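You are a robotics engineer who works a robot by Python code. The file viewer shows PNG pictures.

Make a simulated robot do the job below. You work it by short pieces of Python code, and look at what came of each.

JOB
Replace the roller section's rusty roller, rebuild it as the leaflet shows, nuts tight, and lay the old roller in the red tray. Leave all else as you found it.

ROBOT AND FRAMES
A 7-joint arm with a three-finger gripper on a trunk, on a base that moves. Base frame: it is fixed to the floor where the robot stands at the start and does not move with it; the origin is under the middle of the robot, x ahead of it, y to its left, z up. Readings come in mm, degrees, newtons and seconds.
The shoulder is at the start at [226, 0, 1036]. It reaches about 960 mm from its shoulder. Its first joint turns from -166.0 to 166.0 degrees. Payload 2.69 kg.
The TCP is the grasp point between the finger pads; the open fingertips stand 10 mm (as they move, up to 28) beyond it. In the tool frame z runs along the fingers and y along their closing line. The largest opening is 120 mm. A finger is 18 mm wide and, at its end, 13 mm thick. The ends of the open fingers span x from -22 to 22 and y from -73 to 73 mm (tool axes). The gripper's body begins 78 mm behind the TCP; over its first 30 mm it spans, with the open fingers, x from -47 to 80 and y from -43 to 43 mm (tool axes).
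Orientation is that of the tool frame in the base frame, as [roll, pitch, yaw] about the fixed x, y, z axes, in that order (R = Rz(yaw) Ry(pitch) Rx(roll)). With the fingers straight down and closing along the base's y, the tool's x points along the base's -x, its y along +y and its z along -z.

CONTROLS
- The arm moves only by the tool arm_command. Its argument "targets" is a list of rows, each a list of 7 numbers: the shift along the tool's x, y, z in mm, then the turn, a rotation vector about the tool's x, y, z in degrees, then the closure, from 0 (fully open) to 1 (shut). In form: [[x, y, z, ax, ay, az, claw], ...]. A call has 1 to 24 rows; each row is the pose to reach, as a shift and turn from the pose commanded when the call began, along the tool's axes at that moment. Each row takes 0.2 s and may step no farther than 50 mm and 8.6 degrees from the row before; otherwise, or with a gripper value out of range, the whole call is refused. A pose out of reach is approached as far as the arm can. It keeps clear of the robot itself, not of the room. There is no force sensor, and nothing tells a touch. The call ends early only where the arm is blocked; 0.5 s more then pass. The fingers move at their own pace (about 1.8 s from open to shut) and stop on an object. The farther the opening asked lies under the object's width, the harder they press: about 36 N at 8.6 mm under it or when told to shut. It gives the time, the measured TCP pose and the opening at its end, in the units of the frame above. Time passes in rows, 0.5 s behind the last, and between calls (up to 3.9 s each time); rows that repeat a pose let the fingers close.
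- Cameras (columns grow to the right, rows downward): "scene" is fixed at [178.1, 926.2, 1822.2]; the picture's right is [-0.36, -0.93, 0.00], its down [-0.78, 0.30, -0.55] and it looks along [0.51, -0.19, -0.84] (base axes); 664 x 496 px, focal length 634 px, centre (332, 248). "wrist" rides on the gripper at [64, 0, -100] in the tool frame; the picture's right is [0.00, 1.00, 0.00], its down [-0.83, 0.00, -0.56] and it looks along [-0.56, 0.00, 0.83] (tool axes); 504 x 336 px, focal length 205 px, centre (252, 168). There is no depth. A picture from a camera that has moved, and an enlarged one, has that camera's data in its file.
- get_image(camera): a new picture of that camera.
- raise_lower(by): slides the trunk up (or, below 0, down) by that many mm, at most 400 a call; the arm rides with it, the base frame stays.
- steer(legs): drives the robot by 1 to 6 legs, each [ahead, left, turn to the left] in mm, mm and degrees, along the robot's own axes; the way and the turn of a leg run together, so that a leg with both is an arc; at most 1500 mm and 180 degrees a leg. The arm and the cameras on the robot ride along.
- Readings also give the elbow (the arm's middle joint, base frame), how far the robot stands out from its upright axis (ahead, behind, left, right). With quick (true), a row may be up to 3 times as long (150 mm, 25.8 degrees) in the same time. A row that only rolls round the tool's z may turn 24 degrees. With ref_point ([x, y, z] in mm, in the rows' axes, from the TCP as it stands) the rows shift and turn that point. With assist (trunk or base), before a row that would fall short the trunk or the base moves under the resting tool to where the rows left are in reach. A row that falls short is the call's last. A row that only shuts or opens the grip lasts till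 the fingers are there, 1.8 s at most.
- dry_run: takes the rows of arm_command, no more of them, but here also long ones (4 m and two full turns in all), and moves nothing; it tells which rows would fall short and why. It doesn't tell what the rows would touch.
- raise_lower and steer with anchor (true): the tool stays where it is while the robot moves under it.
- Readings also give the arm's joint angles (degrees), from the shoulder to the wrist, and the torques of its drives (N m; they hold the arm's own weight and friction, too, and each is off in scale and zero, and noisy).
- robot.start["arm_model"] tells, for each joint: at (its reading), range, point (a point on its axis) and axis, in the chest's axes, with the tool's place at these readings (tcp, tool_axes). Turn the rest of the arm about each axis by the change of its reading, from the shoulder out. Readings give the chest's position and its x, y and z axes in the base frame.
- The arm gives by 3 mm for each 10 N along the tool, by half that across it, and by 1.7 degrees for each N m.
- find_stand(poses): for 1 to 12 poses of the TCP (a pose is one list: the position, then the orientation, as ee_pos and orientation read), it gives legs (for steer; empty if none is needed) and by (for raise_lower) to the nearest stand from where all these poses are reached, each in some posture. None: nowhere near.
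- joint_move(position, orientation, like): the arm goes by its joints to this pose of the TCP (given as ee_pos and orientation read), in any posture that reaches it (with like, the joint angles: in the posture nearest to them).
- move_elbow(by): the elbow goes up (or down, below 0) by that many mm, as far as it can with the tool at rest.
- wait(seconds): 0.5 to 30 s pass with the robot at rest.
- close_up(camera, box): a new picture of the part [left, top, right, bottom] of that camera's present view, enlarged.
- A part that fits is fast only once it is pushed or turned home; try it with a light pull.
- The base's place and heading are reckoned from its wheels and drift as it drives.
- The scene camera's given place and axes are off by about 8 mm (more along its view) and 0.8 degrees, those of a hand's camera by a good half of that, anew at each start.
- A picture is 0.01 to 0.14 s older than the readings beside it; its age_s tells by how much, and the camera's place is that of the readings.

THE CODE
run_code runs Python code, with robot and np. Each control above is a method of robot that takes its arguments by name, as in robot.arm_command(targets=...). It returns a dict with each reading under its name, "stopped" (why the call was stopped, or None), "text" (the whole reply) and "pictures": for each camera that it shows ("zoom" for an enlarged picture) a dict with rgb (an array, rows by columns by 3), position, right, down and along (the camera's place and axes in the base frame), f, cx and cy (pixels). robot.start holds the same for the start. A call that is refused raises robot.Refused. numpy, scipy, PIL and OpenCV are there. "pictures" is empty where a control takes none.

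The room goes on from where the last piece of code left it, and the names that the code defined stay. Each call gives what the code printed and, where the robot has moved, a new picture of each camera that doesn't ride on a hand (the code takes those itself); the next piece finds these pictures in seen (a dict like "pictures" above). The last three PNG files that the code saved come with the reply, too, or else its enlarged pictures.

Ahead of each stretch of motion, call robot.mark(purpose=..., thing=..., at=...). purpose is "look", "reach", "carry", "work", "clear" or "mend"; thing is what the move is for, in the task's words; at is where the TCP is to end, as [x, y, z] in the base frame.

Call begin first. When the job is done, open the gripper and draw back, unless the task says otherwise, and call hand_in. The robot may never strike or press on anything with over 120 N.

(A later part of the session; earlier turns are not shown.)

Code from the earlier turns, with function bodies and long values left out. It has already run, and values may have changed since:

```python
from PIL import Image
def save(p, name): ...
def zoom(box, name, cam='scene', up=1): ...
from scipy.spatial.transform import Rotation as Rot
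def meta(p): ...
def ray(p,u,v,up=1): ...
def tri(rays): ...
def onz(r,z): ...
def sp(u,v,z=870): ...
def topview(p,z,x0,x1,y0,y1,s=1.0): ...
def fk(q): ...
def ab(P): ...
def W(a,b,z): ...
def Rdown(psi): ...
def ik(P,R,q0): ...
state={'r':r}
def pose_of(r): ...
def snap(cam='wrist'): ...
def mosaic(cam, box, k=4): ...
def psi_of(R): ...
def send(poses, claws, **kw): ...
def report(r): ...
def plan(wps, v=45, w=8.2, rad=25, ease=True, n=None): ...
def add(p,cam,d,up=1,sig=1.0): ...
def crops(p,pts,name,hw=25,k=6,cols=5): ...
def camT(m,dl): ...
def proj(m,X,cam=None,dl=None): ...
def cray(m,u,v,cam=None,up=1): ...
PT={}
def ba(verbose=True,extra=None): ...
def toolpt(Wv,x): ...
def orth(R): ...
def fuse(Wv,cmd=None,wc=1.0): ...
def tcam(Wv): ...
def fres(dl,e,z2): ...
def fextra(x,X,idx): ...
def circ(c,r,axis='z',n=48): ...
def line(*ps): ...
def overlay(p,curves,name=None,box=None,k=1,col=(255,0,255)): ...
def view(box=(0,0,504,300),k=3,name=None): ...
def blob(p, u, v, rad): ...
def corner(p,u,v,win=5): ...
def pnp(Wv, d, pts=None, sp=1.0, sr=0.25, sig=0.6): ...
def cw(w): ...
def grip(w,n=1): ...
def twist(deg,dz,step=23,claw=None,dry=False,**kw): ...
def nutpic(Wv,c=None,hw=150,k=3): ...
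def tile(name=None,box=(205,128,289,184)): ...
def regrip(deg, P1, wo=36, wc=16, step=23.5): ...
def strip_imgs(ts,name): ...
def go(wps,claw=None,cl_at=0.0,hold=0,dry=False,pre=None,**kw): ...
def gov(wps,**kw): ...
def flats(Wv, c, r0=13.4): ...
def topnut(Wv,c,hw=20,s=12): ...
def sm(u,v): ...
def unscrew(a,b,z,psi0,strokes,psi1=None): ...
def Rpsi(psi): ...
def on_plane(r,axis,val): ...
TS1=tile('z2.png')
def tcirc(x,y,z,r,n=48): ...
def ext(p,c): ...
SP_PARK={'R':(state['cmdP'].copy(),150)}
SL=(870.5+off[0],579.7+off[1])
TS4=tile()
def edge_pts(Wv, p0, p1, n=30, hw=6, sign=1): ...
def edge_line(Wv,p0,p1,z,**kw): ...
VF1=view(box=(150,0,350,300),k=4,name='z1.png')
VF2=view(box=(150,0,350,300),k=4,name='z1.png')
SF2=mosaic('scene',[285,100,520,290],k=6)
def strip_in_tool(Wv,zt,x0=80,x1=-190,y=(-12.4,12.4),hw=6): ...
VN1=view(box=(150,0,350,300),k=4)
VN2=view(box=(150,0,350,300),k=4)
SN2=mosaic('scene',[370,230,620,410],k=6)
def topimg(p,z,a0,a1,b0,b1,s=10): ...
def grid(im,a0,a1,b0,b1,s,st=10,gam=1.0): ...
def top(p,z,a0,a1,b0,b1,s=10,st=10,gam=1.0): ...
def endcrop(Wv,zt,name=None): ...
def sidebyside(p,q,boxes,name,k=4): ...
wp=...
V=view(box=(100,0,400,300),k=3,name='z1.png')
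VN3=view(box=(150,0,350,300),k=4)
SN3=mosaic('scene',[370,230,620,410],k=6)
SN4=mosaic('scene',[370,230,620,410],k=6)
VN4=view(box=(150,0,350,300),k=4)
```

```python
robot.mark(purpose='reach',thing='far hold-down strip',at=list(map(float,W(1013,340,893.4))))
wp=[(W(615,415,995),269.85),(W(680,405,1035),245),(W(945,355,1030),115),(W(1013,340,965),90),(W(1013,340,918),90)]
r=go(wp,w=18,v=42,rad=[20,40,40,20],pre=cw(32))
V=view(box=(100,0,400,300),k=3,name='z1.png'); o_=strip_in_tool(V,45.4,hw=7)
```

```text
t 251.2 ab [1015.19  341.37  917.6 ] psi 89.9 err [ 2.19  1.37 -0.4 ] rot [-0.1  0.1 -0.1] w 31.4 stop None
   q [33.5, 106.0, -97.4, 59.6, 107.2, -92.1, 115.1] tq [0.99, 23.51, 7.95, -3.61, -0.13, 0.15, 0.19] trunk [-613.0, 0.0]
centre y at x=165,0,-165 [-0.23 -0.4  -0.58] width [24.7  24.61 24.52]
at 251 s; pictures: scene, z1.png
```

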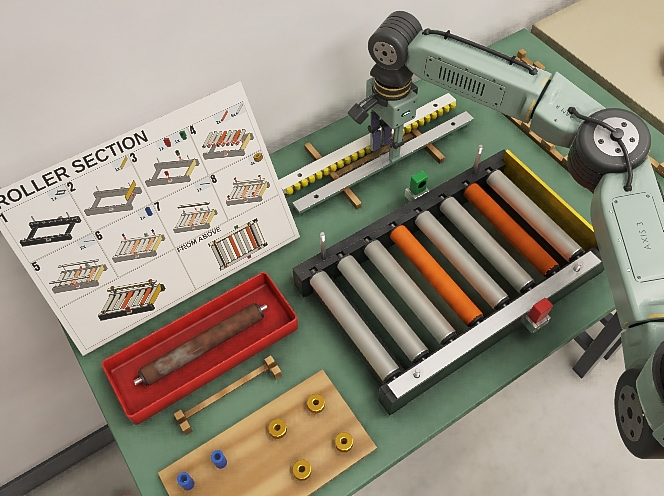

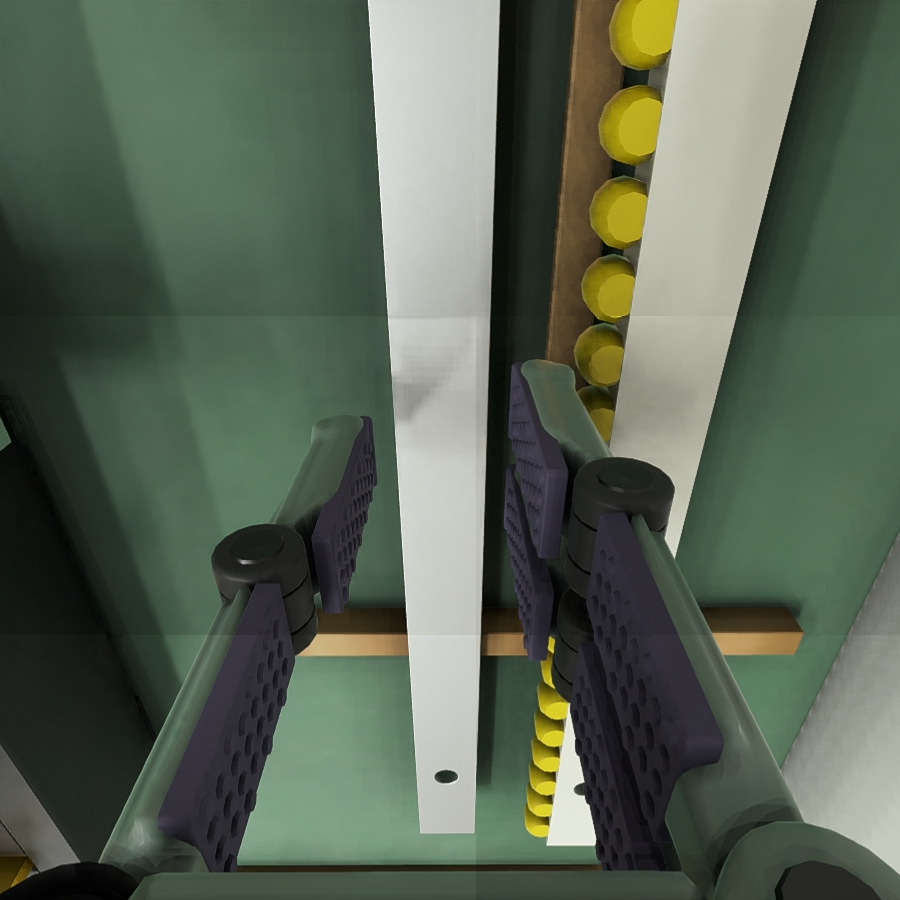

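```python
def tpt(Wv,u,v,zt):
    o,d=cray(tcam(Wv),u,v); return o+d*(zt-o[2])/d[2]
h0=tpt(VF2,397,1120,21.2); h1=tpt(V,446,776.5,46.7); print(h0,h1)
db=float(np.clip(h1[0]-h0[0],-2,2))
r=go([(W(1012.6,340+db,892.8),89.95)],v=11)
r=grip(12)
robot.mark(purpose='carry',thing='far hold-down strip',at=list(map(float,W(870.6,415.2,939.4))))
r=go([(W(1012.6,340,950),89.95),(W(945,340,1030),89.9),(W(870.5,415.2,1035),89.8),(W(870.5,415.2,1022),89.8)],v=34,rad=[25,40,8])
VF3=view(box=(150,0,350,300),k=4); strip_in_tool(VF3,21.2,hw=8)
Image.fromarray(np.hstack([VF2['rgb'],VF3['rgb']])).save('z1.png')
SF3=mosaic('scene',[285,100,520,290],k=6)
sidebyside(SF2,SF3,[(40,700,320,930),(1080,130,1360,360)],'z2.png',k=2.5)
```

```text
[-164.04    0.11   21.2 ] [-163.11   -0.8    46.7 ]
t 252.4 ab [1012.84  341.89  891.4 ] psi 90.0 err [ 0.24  0.97 -1.4 ] rot [0.   0.   0.05] w 31.4 stop None
   q [34.4, 103.9, -97.7, 61.8, 105.6, -90.0, 116.2] tq [-0.56, 22.96, 8.03, -3.35, 0.07, 0.08, 0.06] trunk [-613.0, 0.0]
t 253.4 ab [1013.04  341.85  891.4 ] psi 90.0 err [ 0.44  0.93 -1.4 ] rot [0.   0.   0.05] w 25.3 stop None
   q [34.4, 103.9, -97.7, 61.8, 105.6, -90.0, 116.2] tq [0.41, 23.39, 8.33, -3.5, 0.05, -0.09, 0.07] trunk [-613.0, 0.0]
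t 255.6 ab [ 870.67  416.99 1021.4 ] psi 90.0 err [ 0.17  1.79 -0.6 ] rot [0.  0.  0.2] w 25.3 stop None
   q [46.5, 113.4, -79.1, 92.0, 113.9, -99.4, 139.4] tq [0.09, 17.26, 9.32, -5.08, 0.13, 0.05, 0.07] trunk [-613.0, 0.0]
centre y at x=165,0,-165 [ 0.31 -0.08 -0.47] width [25.09 24.92 24.75]
at 256 s; pictures: scene, z1.png, z2.png
```

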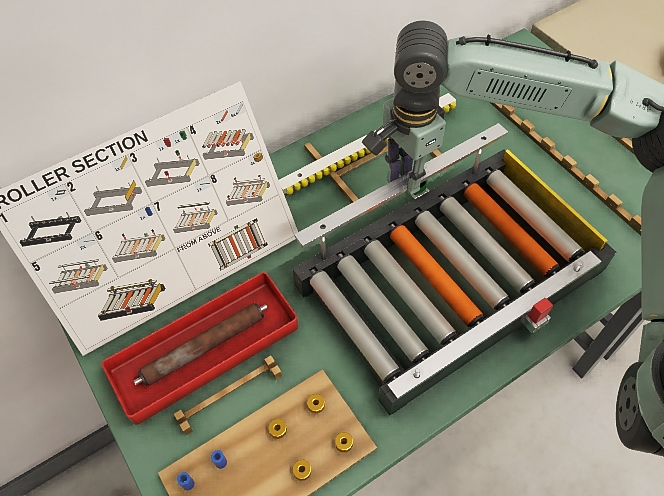

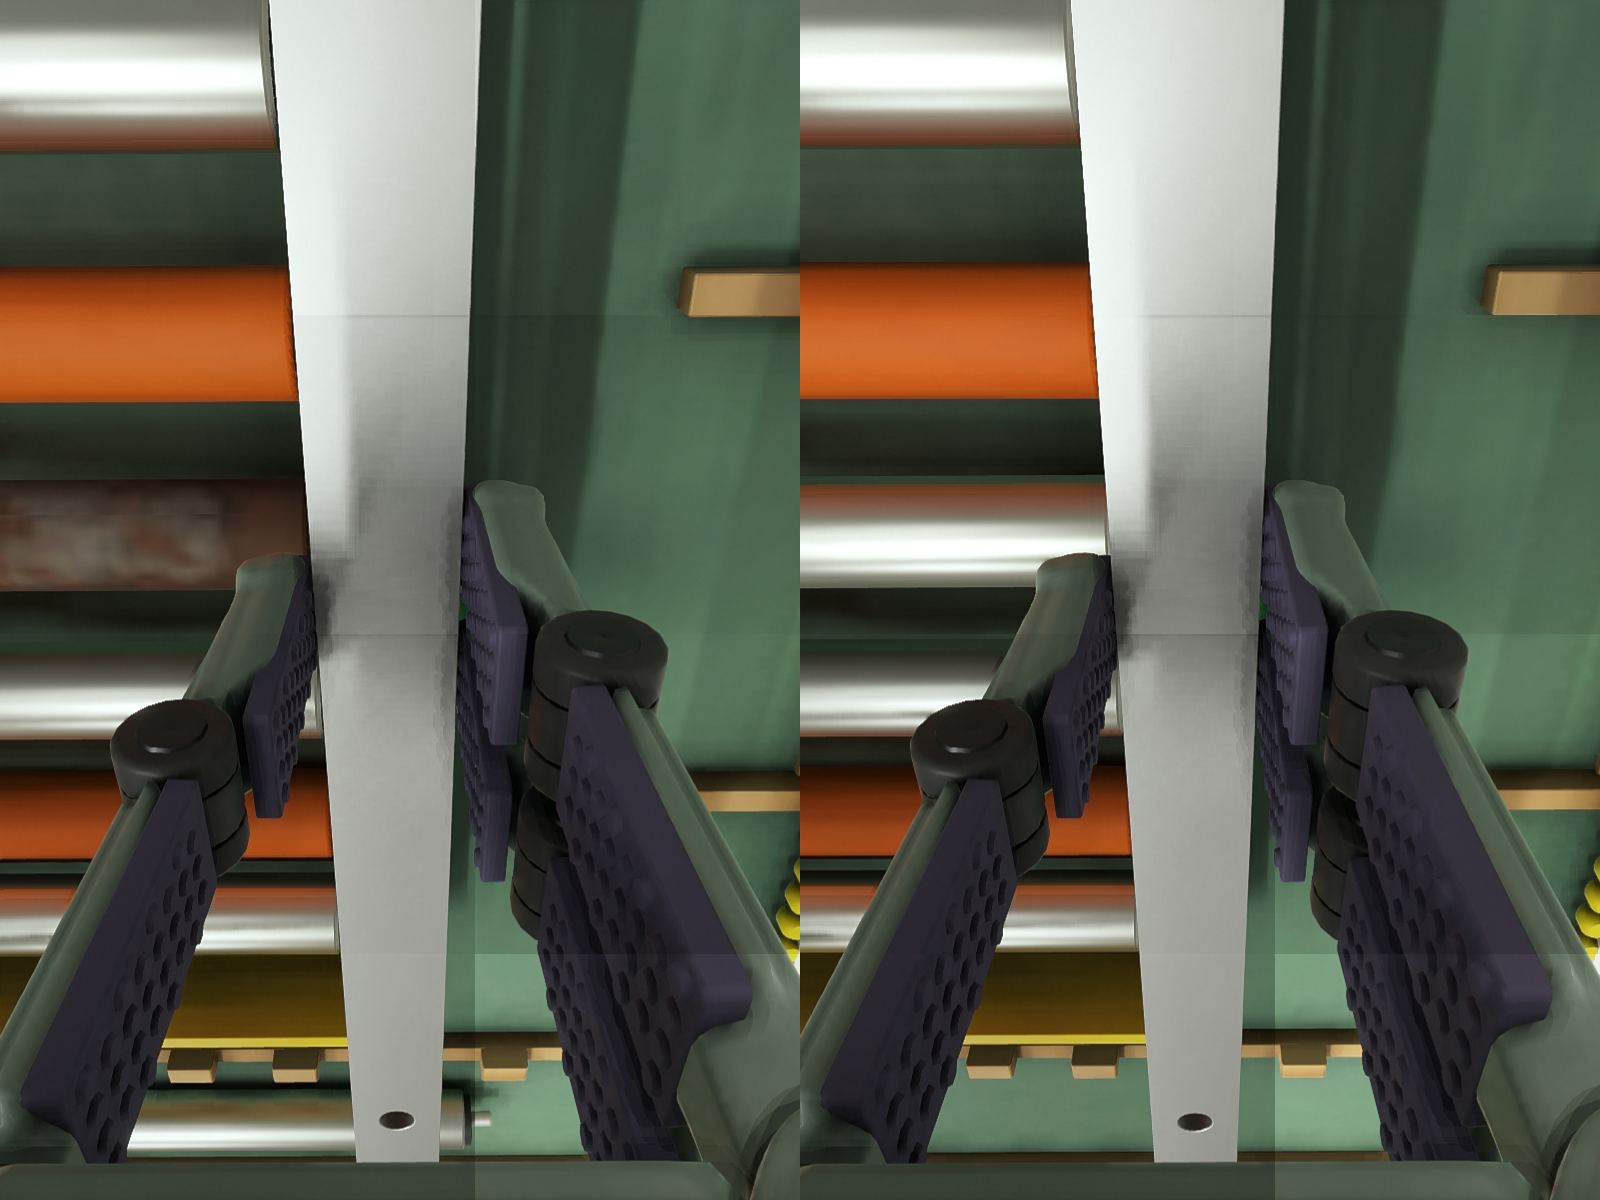

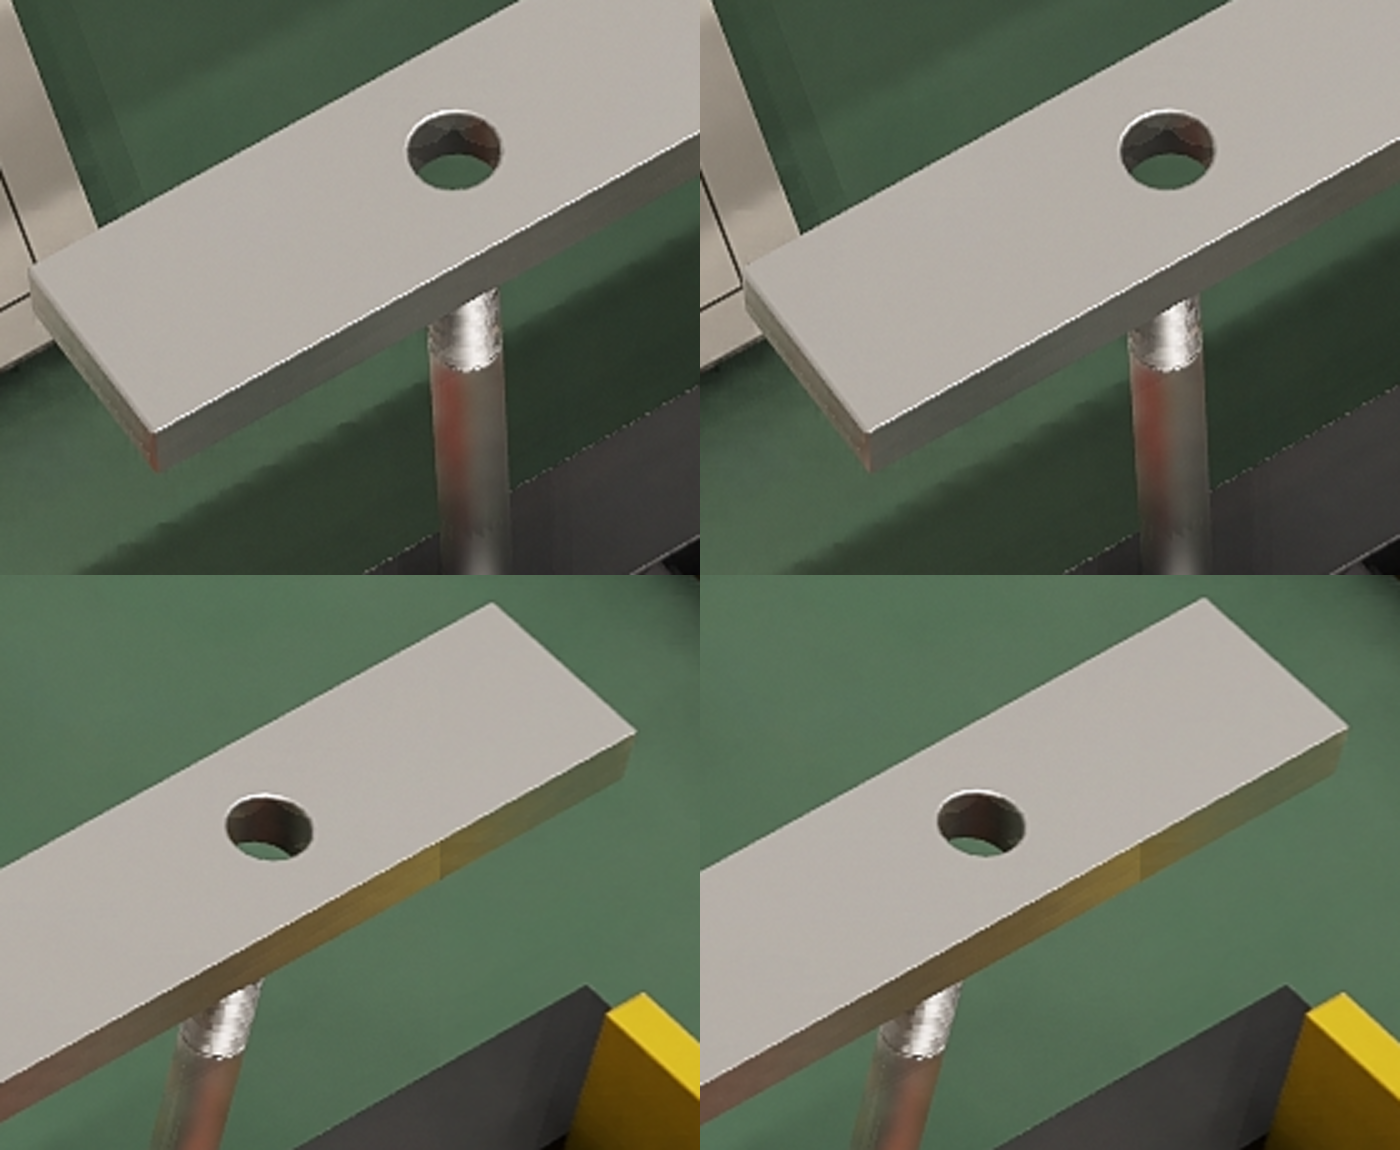

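```python
z=1000
H0=[ab(onz(cray(SF2,*u),z)) for u in ((40+454/2.5,700+150/2.5),(1080+269/2.5,130+(827-575)/2.5))]
H1=[ab(onz(cray(SF3,*u),z)) for u in ((40+467.5/2.5,700+150/2.5),(1080+281/2.5,130+(823-575)/2.5))]
print(H0,H1)
tg=[ab(PT['sFL']),ab(PT['sFR'])]
e=[(0.5*(h0+t)-h1)[:2] for h0,h1,t in zip(H0,H1,tg)]; print(e)
dpsi=np.degrees((e[1][0]-e[0][0])/330); em=np.clip((e[0]+e[1])/2,-2,2); print(em,dpsi)
aa_,bb_,ps=870.5+em[0],415.2+em[1],89.8+dpsi
r=go([(W(aa_,bb_,1016),ps),(W(aa_,bb_,995),ps)],v=8,rad=2)
Sx=mosaic('scene',[285,100,520,290],k=6)
sidebyside(SF3,Sx,[(40,700,320,930),(1080,130,1360,360)],'z1.png',k=2.5)
```

```text
[array([ 871.44,  580.44, 1000.  ]), array([ 870.89,  250.48, 1000.  ])] [array([ 870.65,  579.28, 1000.  ]), array([ 870.59,  248.94, 1000.  ])]
[array([0.5 , 1.19]), array([0.37, 1.62])]
[0.43 1.4 ] -0.023751012231973626
t 256.9 ab [870.54 417.74 994.  ] psi 90.0 err [-0.4   1.13 -1.  ] rot [0.   0.   0.22] w 25.3 stop None
   q [46.7, 111.3, -80.6, 94.4, 111.9, -97.4, 140.6] tq [0.96, 17.53, 9.96, -4.39, 0.04, 0.04, 0.2] trunk [-613.0, 0.0]
at 257 s; pictures: scene, z1.png
```

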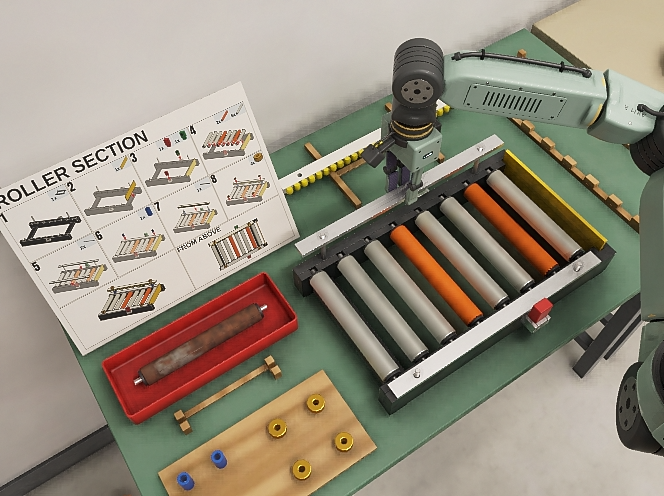

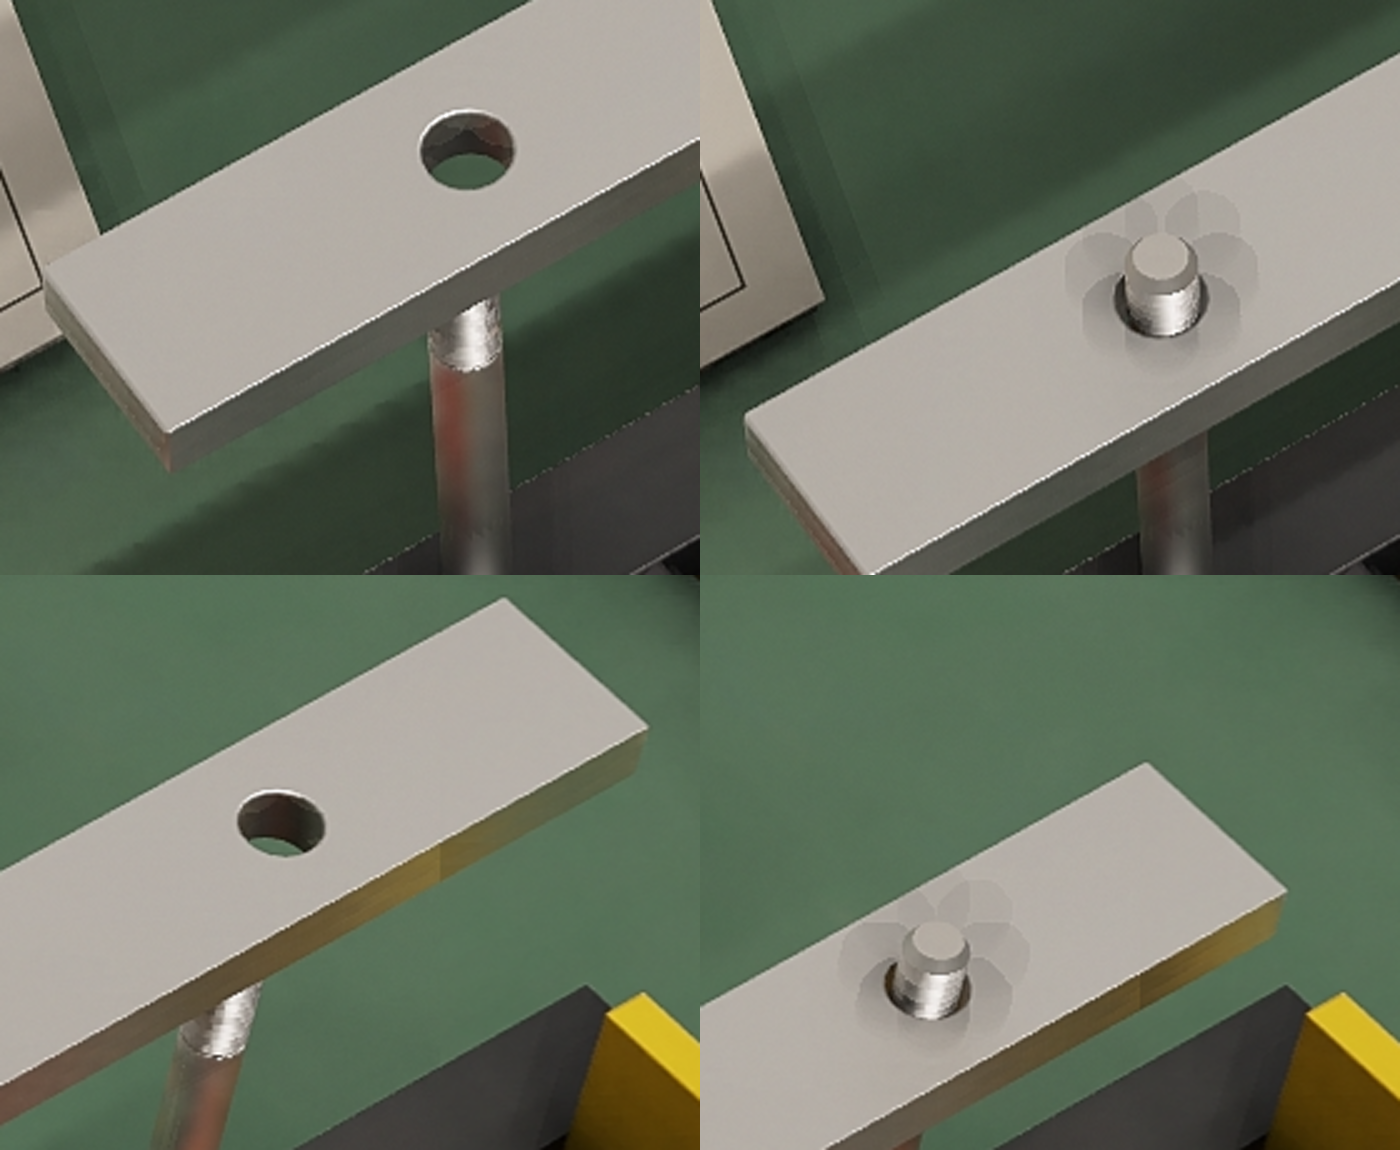

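```python
r=go([(W(aa_,bb_-0.3,938.9),ps)],v=13)
VF4=view(box=(150,0,350,300),k=4); strip_in_tool(VF4,21.2,hw=8)
Image.fromarray(np.hstack([VF1['rgb'],VF4['rgb']])).save('z1.png')
Sx=mosaic('scene',[285,100,520,290],k=6)
Image.fromarray(np.hstack([top(Sx,916.9,845,890,560,640,s=8),top(Sx,916.9,845,890,195,275,s=8)])).save('z2.png')
```

```text
t 258.5 ab [872.59 416.86 937.9 ] psi 90.0 err [ 1.66  0.56 -1.  ] rot [0.1  0.   0.22] w 25.3 stop None
   q [47.3, 107.1, -84.5, 98.4, 107.5, -92.9, 142.2] tq [0.19, 17.28, 9.8, -3.83, -0.05, 0.19, 0.04] trunk [-613.0, 0.0]
centre y at x=165,0,-165 [ 0.31 -0.08 -0.46] width [25.04 24.92 24.79]
at 258 s; pictures: scene, z1.png, z2.png
```

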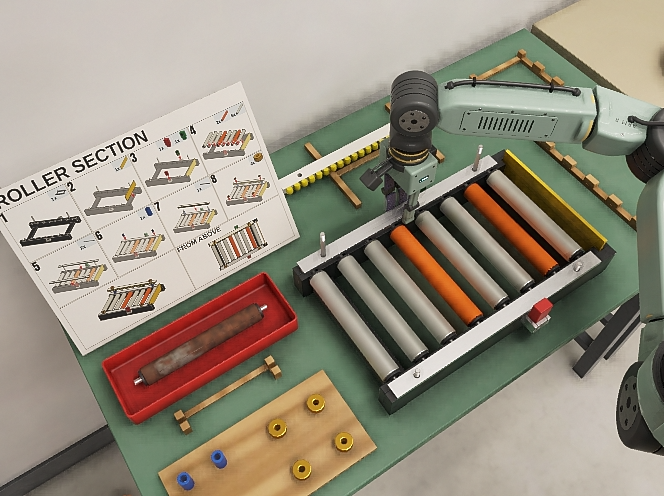

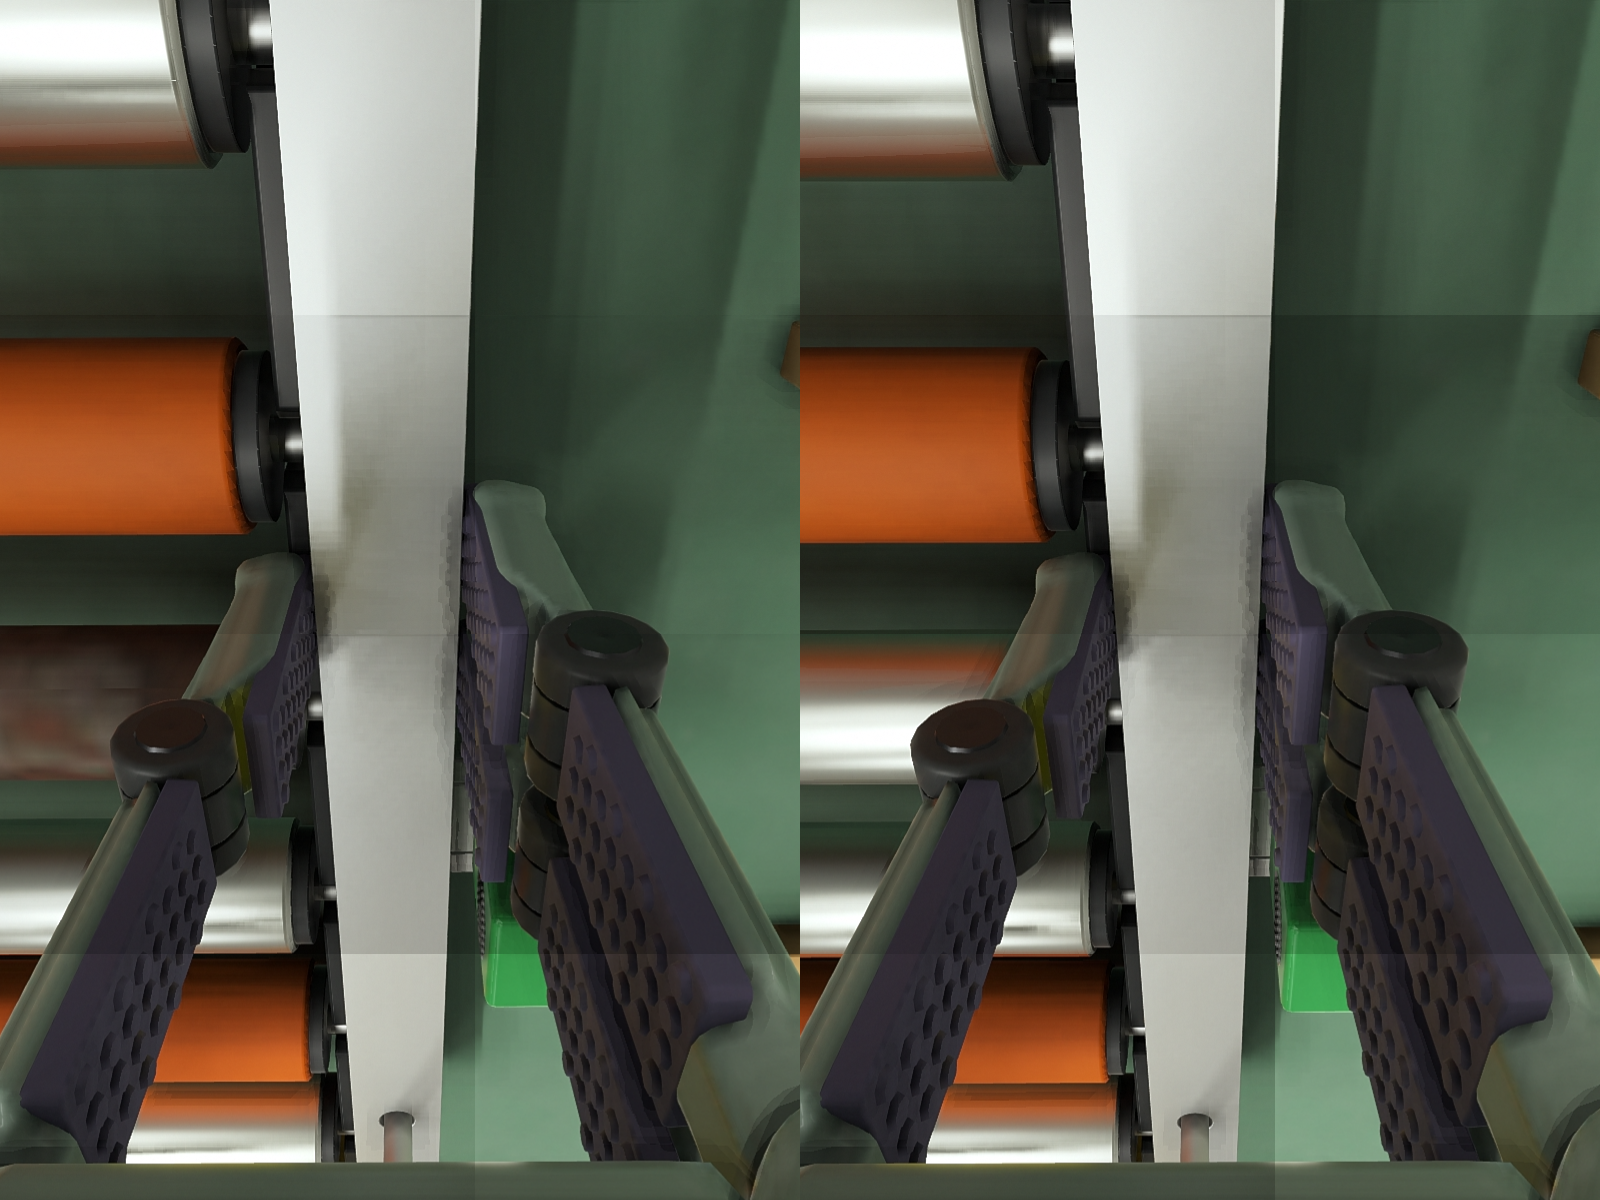

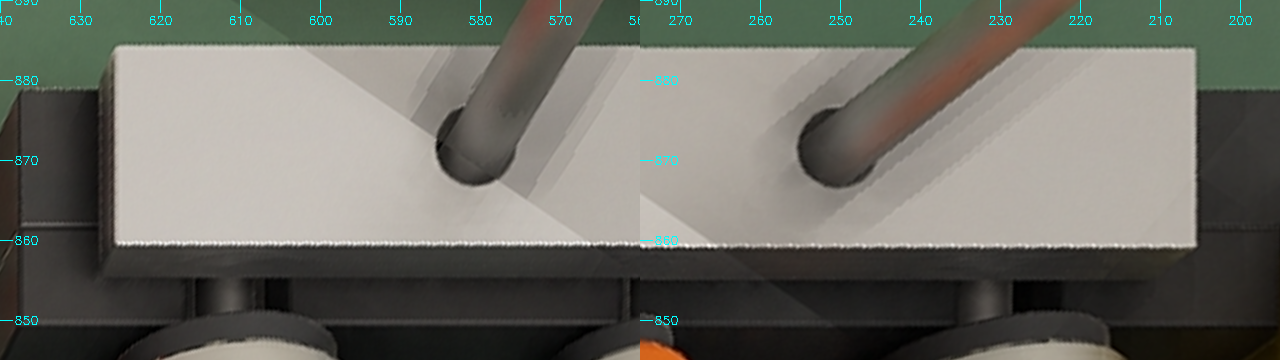

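```python
pl=ab(SP_PARK['L'][0]); print(pl)
robot.mark(purpose='reach',thing='left blue spacer',at=list(map(float,W(pl[0],pl[1],902.5))))
wp=[(W(aa_,bb_,1010),ps),(W(770,600,1035),115),(W(pl[0],pl[1],1000),150),(W(pl[0],pl[1],932),150)]
r=go(wp,v=45,rad=[30,70,40],pre=cw(32))
V=view(box=(170,70,330,220),k=6)
overlay(V,[circ(ab(PT['pin1'])*[1,1,0]+[0,0,z],8.3) for z in (856.3,891.9)]+[toolpt({'r':{'ee_pos':V['P'],'orientation':Rot.from_matrix(V['R']).as_euler('xyz',degrees=True)}},[0.4,0.65,V['P'][2]-891.9])],'z1.png')
```

```text
[684.22 884.9  901.8 ]
t 262.4 ab [683.88 885.82 932.5 ] psi 149.8 err [-0.34  0.93  0.5 ] rot [ 0.03 -0.07 -0.2 ] w 31.5 stop None
   q [-18.5, 105.3, -89.1, 76.8, 104.7, -94.6, 126.0] tq [0.82, 20.27, 8.78, -3.38, -0.04, 0.14, 0.06] trunk [-613.0, 0.0]
at 262 s; pictures: scene, z1.png
```

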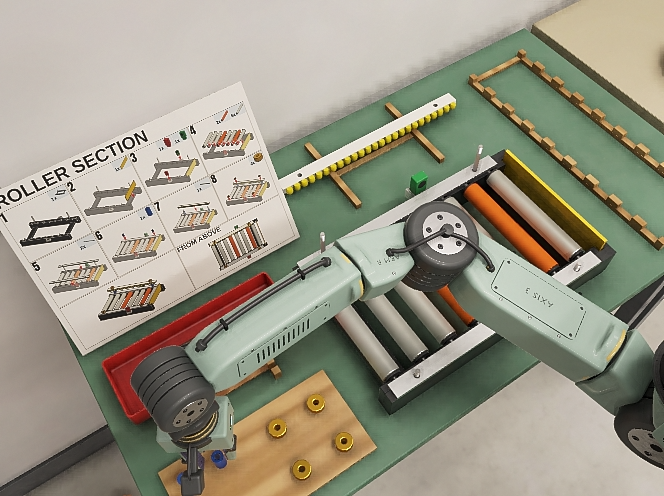

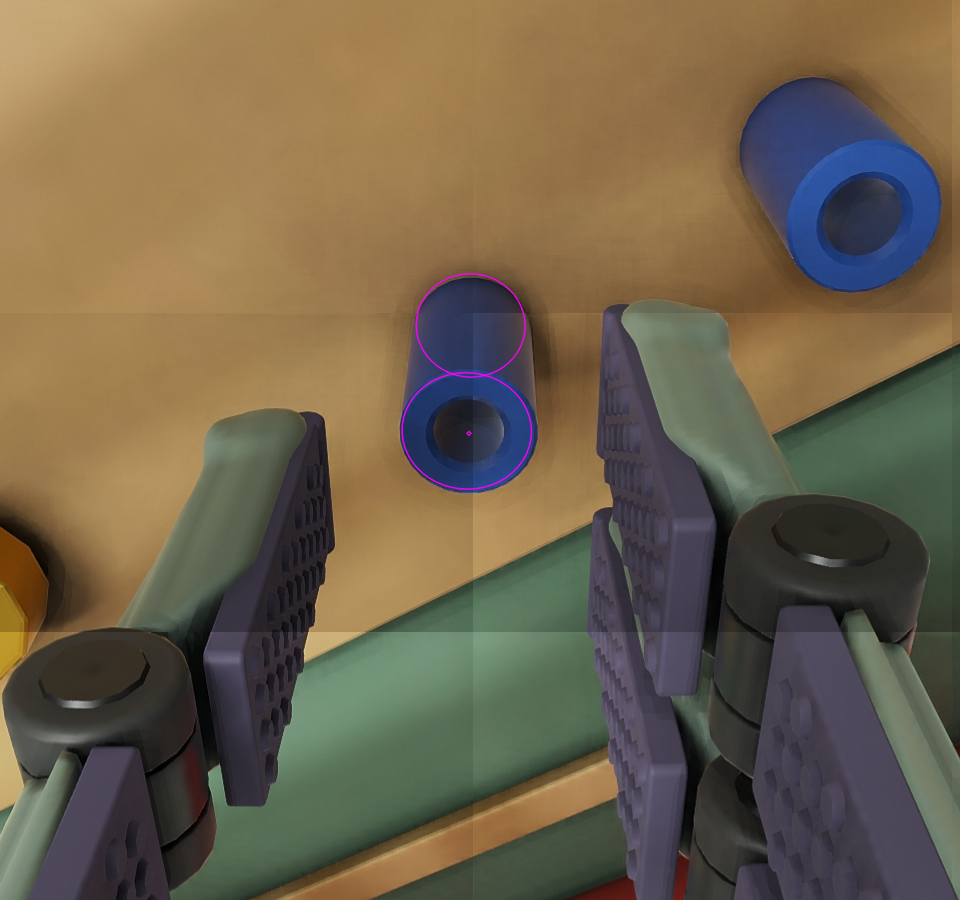

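```python
r=go([(W(pl[0],pl[1],902.7),150)],v=14)
r=grip(5)
robot.mark(purpose='carry',thing='left blue spacer',at=list(map(float,W(*SL,962.5))))
r=go([(W(pl[0],pl[1],975),150),(W(760,760,1050),135),(W(*SL,1060),120),(W(*SL,1034),120)],v=42,rad=[30,70,20])
V=view(box=(120,20,380,220),k=5); TS5=tile()
cvs=[PT[n] for n in PT]+[circ((870.86,580.5,916.9),4)]+[line((870.86,580.5,916.9),(870.86,580.5,981))]
overlay(V,cvs,'z1.png'); strip_imgs([TS4,TS5],'z2.png')
Sx=mosaic('scene',[295,195,355,265],k=6); overlay(Sx,[line((870.86,580.5,916.9),(870.86,580.5,1030)),circ((870.86,580.5,988.3),8.4)],'z3.png',k=2)
```

```text
t 263.6 ab [684.35 886.13 901.8 ] psi 149.8 err [ 0.13  1.23 -0.9 ] rot [ 0.03 -0.07 -0.2 ] w 31.5 stop None
   q [-18.1, 103.6, -91.1, 78.5, 103.4, -91.9, 126.6] tq [0.63, 21.09, 9.68, -3.03, 0.08, 0.12, 0.15] trunk [-613.0, 0.0]
t 264.5 ab [684.56 886.59 902.  ] psi 149.8 err [ 0.34  1.7  -0.7 ] rot [ 0.03 -0.07 -0.2 ] w 16.5 stop None
   q [-18.2, 103.5, -91.1, 78.3, 103.5, -92.0, 126.5] tq [0.7, 20.52, 8.94, -4.07, -0.15, 0.14, 0.01] trunk [-613.0, 0.0]
t 267.5 ab [ 870.29  579.96 1033.8 ] psi 119.9 err [-0.35  0.5  -0.2 ] rot [ 0.08 -0.01 -0.1 ] w 16.5 stop None
   q [23.2, 111.8, -79.1, 82.1, 110.6, -103.1, 123.3] tq [0.01, 18.89, 7.94, -4.09, 0.06, -0.08, 0.13] trunk [-613.0, 0.0]
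at 267 s; pictures: scene, z1.png, z2.png, z3.png
```

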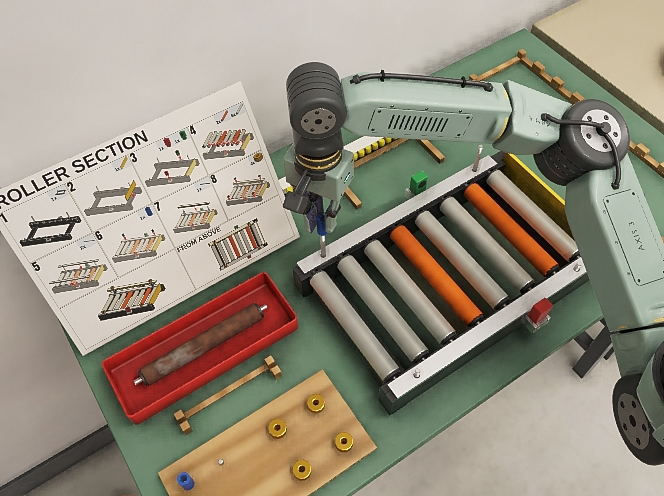

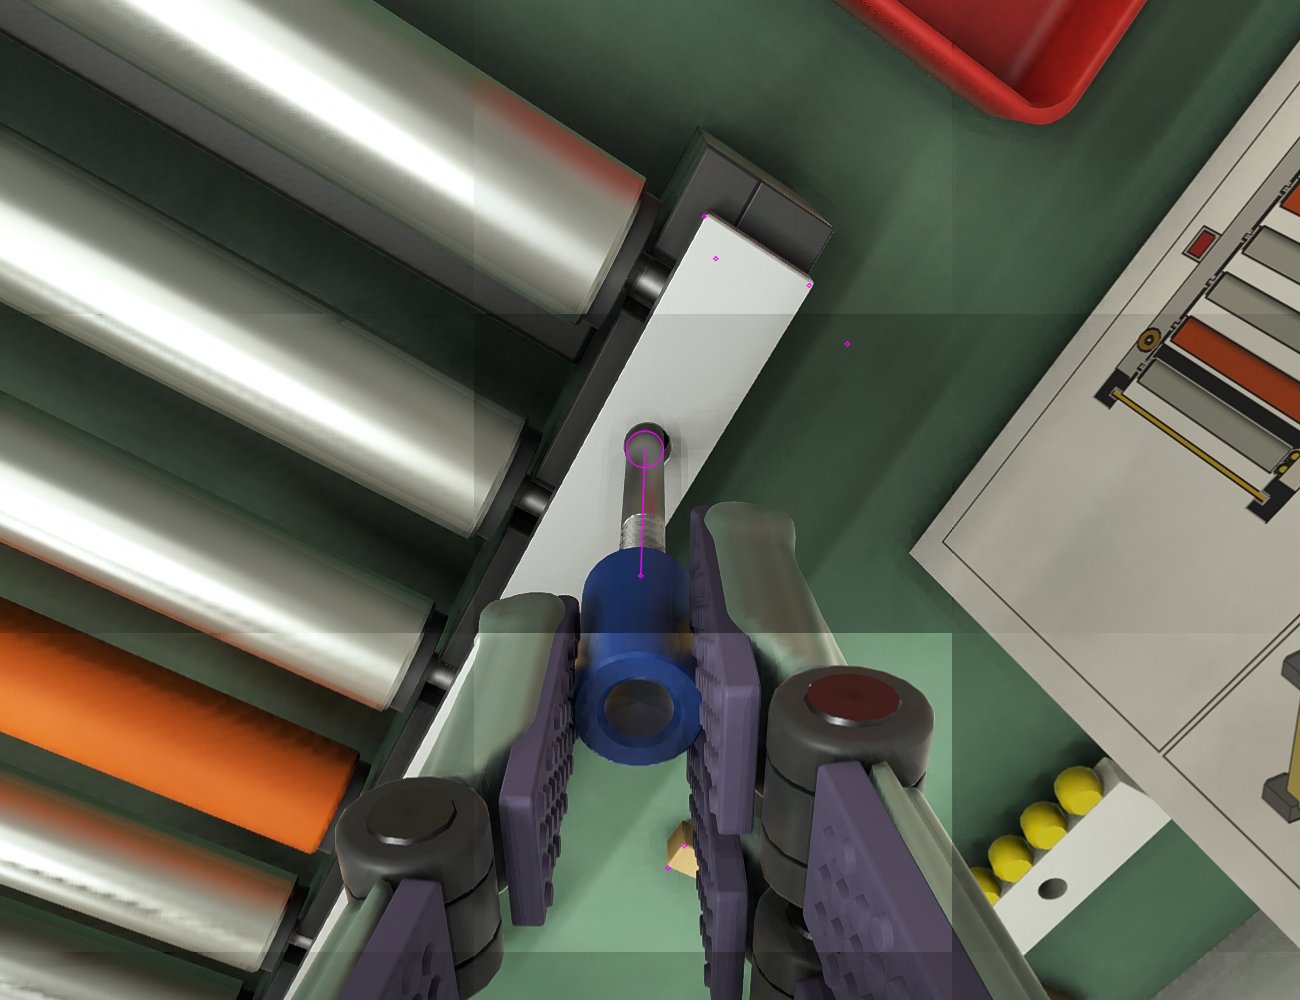

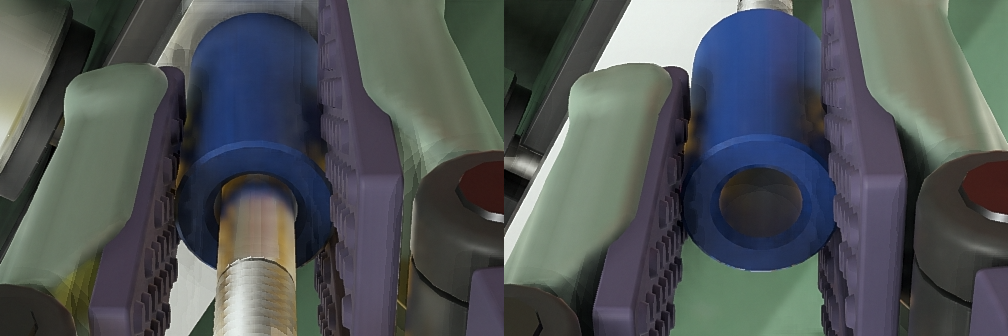

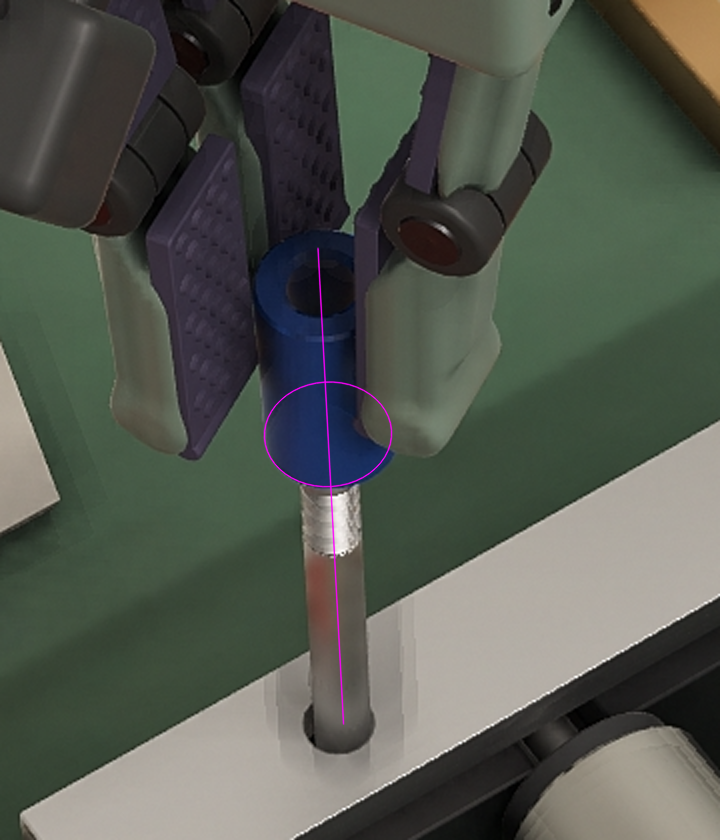

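```python
r=go([(W(SL[0],SL[1]+0.2,1018),120)],v=8)
t1=tile()
r=go([(W(SL[0],SL[1]+0.2,963.0),120)],v=17) if abs(pose_of(r)[0][2]-1017)<3.5 else r
t2=tile(); strip_imgs([TS5,t1,t2],'z1.png')
Sx=mosaic('scene',[295,195,355,265],k=6); overlay(Sx,[circ((870.86,580.5,916.9),8.4)],'z2.png',k=2)
```

```text
t 268.6 ab [ 870.41  580.03 1018.1 ] psi 120.0 err [-0.23  0.38  0.1 ] rot [ 0.08 -0.01 -0.  ] w 16.5 stop None
   q [23.6, 110.5, -79.7, 84.0, 109.6, -101.9, 124.0] tq [0.67, 18.08, 8.83, -3.92, -0.04, 0.14, 0.14] trunk [-613.0, 0.0]
t 270.0 ab [870.45 581.56 963.  ] psi 120.0 err [-0.19  1.91  0.  ] rot [ 0.13 -0.1   0.  ] w 16.5 stop None
   q [24.8, 106.7, -82.8, 88.5, 106.5, -97.5, 125.6] tq [0.58, 17.77, 9.25, -3.6, -0.04, 0.08, 0.11] trunk [-613.0, 0.0]
at 270 s; pictures: scene, z1.png, z2.png
```

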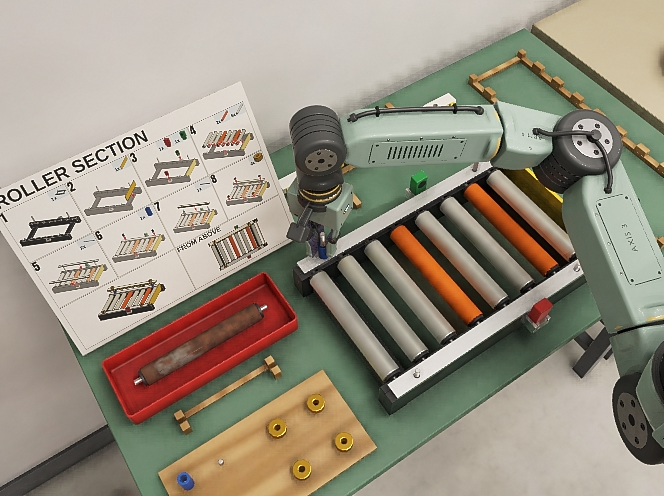

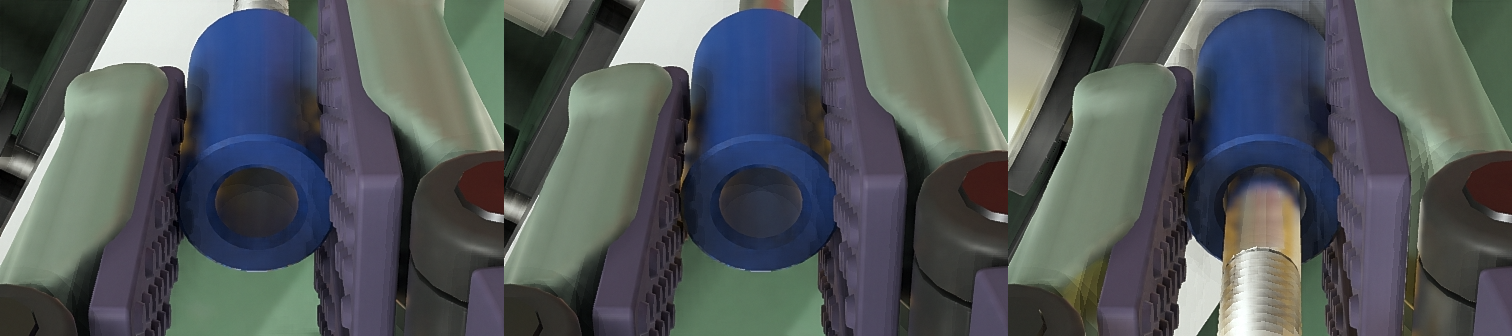

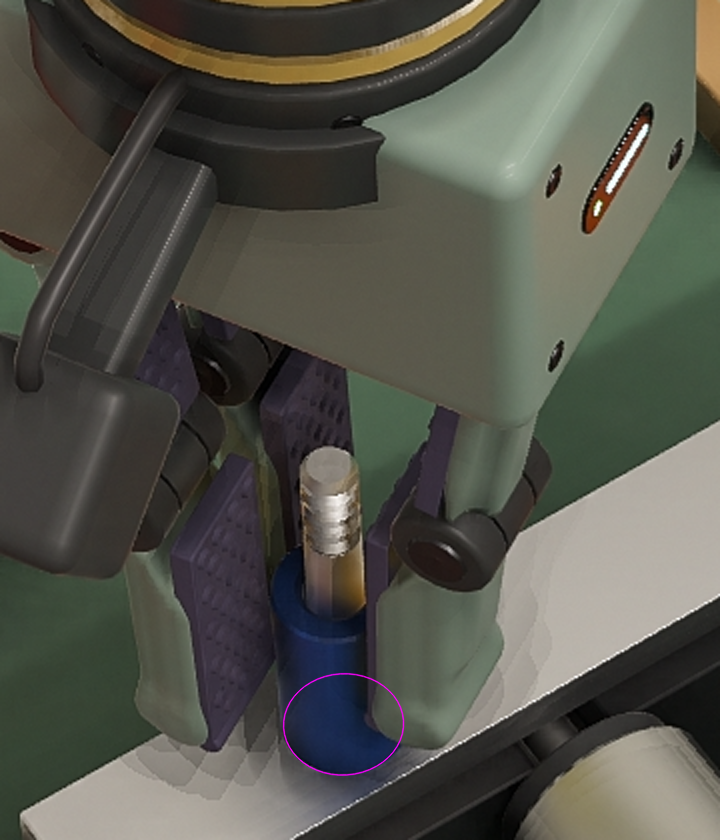

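```python
pr=ab(SP_PARK['R'][0]); print(pr)
robot.mark(purpose='reach',thing='right blue spacer',at=list(map(float,W(pr[0],pr[1],902.5))))
wp=[(W(SL[0],SL[1],1040),120),(W(770,770,1035),135),(W(pr[0],pr[1],990),150),(W(pr[0],pr[1],932),150)]
r=go(wp,v=45,rad=[20,70,35],pre=cw(32))
V=view(box=(170,70,330,220),k=6)
def axpt(Wv,x,y,z): return Wv['P']+Wv['R']@np.array([x,y,Wv['P'][2]-z])
overlay(V,[circ(ab(PT['pin2'])*[1,1,0]+[0,0,z],8.3) for z in (856.3,891.9)]+[axpt(V,.4,.65,891.9)],'z1.png')
```

```text
[683.35 938.69 901.8 ]
t 273.6 ab [682.84 939.46 933.  ] psi 150.0 err [-0.51  0.77  1.  ] rot [ 0.13  0.1  -0.  ] w 32.4 stop None
   q [-28.8, 104.7, -91.6, 62.1, 103.9, -95.7, 121.1] tq [0.34, 22.2, 8.53, -2.76, -0.05, 0.13, 0.16] trunk [-613.0, 0.0]
at 274 s; pictures: scene, z1.png
```

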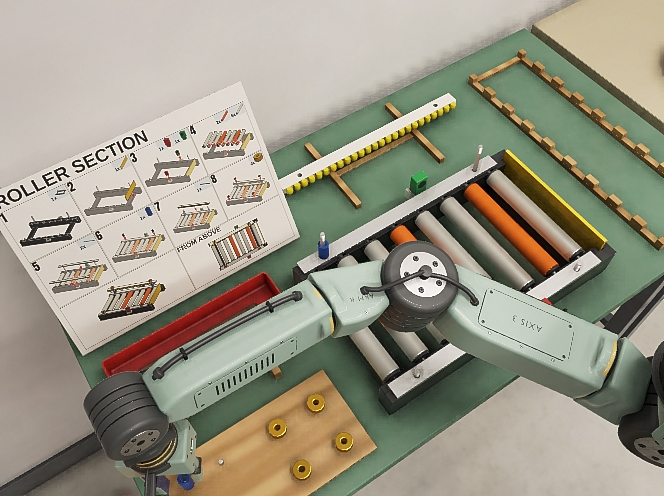

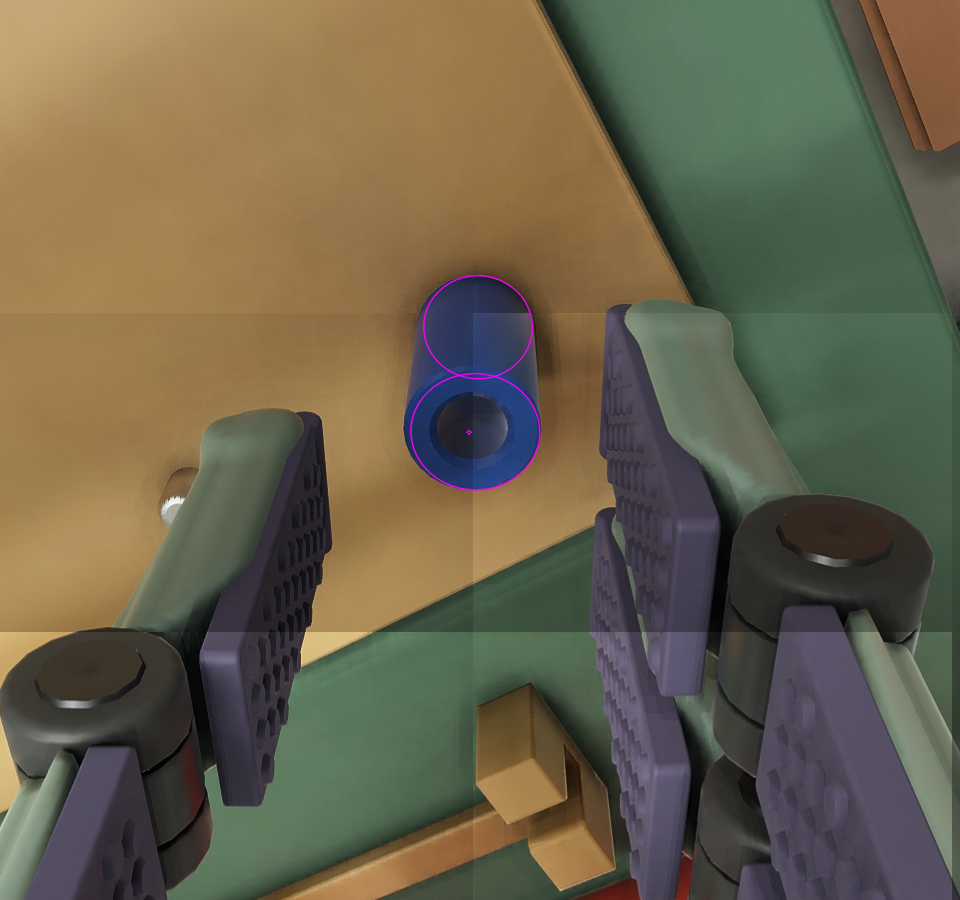

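```python
Pc=state['cmdP']+state['cmdR']@np.array([0.3,0.4,0]); pr=ab(Pc)
r=go([(W(pr[0],pr[1],902.0),150)],v=14)
r=grip(5)
robot.mark(purpose='carry',thing='right blue spacer',at=list(map(float,W(870.6,249.7,962.5))))
r=go([(W(pr[0],pr[1],985),150),(W(730,760,1055),135),(W(820,400,1062),100),(W(870.6,249.7,1060),90),(W(870.6,249.7,1034),90)],v=45,rad=[30,70,60,20])
V=view(box=(120,20,380,220),k=5); TS6=tile()
cvs=[PT[n] for n in PT]+[circ((871,250.64,916.9),4)]+[line((871,250.64,916.9),(871,250.64,981))]
overlay(V,cvs,'z1.png'); strip_imgs([TS1,TS5,TS6],'z2.png')
Sx=mosaic('scene',[450,105,510,180],k=6); overlay(Sx,[line((871,250.64,916.9),(871,250.64,1030)),circ((871,250.64,988.3),8.4)],'z3.png',k=2)
```

```text
t 274.8 ab [682.79 939.68 902.4 ] psi 150.0 err [-0.5   0.49  0.4 ] rot [ 0.26  0.14 -0.  ] w 32.4 stop None
   q [-28.0, 102.2, -92.1, 64.1, 102.1, -93.5, 122.1] tq [0.27, 22.06, 8.35, -2.71, -0.15, 0.18, 0.13] trunk [-613.0, 0.0]
t 275.8 ab [682.79 939.68 902.2 ] psi 150.0 err [-0.5   0.49  0.2 ] rot [ 0.26  0.14 -0.  ] w 15.8 stop None
   q [-28.0, 102.2, -92.1, 64.1, 102.0, -93.4, 122.1] tq [0.22, 22.71, 8.36, -2.94, 0.08, 0.04, 0.04] trunk [-613.0, 0.0]
t 280.3 ab [ 870.37  248.23 1033.3 ] psi 90.2 err [-0.23 -1.47 -0.7 ] rot [ 0.2 -0.2  0.2] w 15.8 stop None
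   q [61.5, 109.0, -74.6, 86.9, 108.7, -105.5, 120.3] tq [0.54, 17.43, 9.18, -3.09, -0.15, 0.22, 0.18] trunk [-613.0, 0.0]
at 280 s; pictures: scene, z1.png, z2.png, z3.png
```

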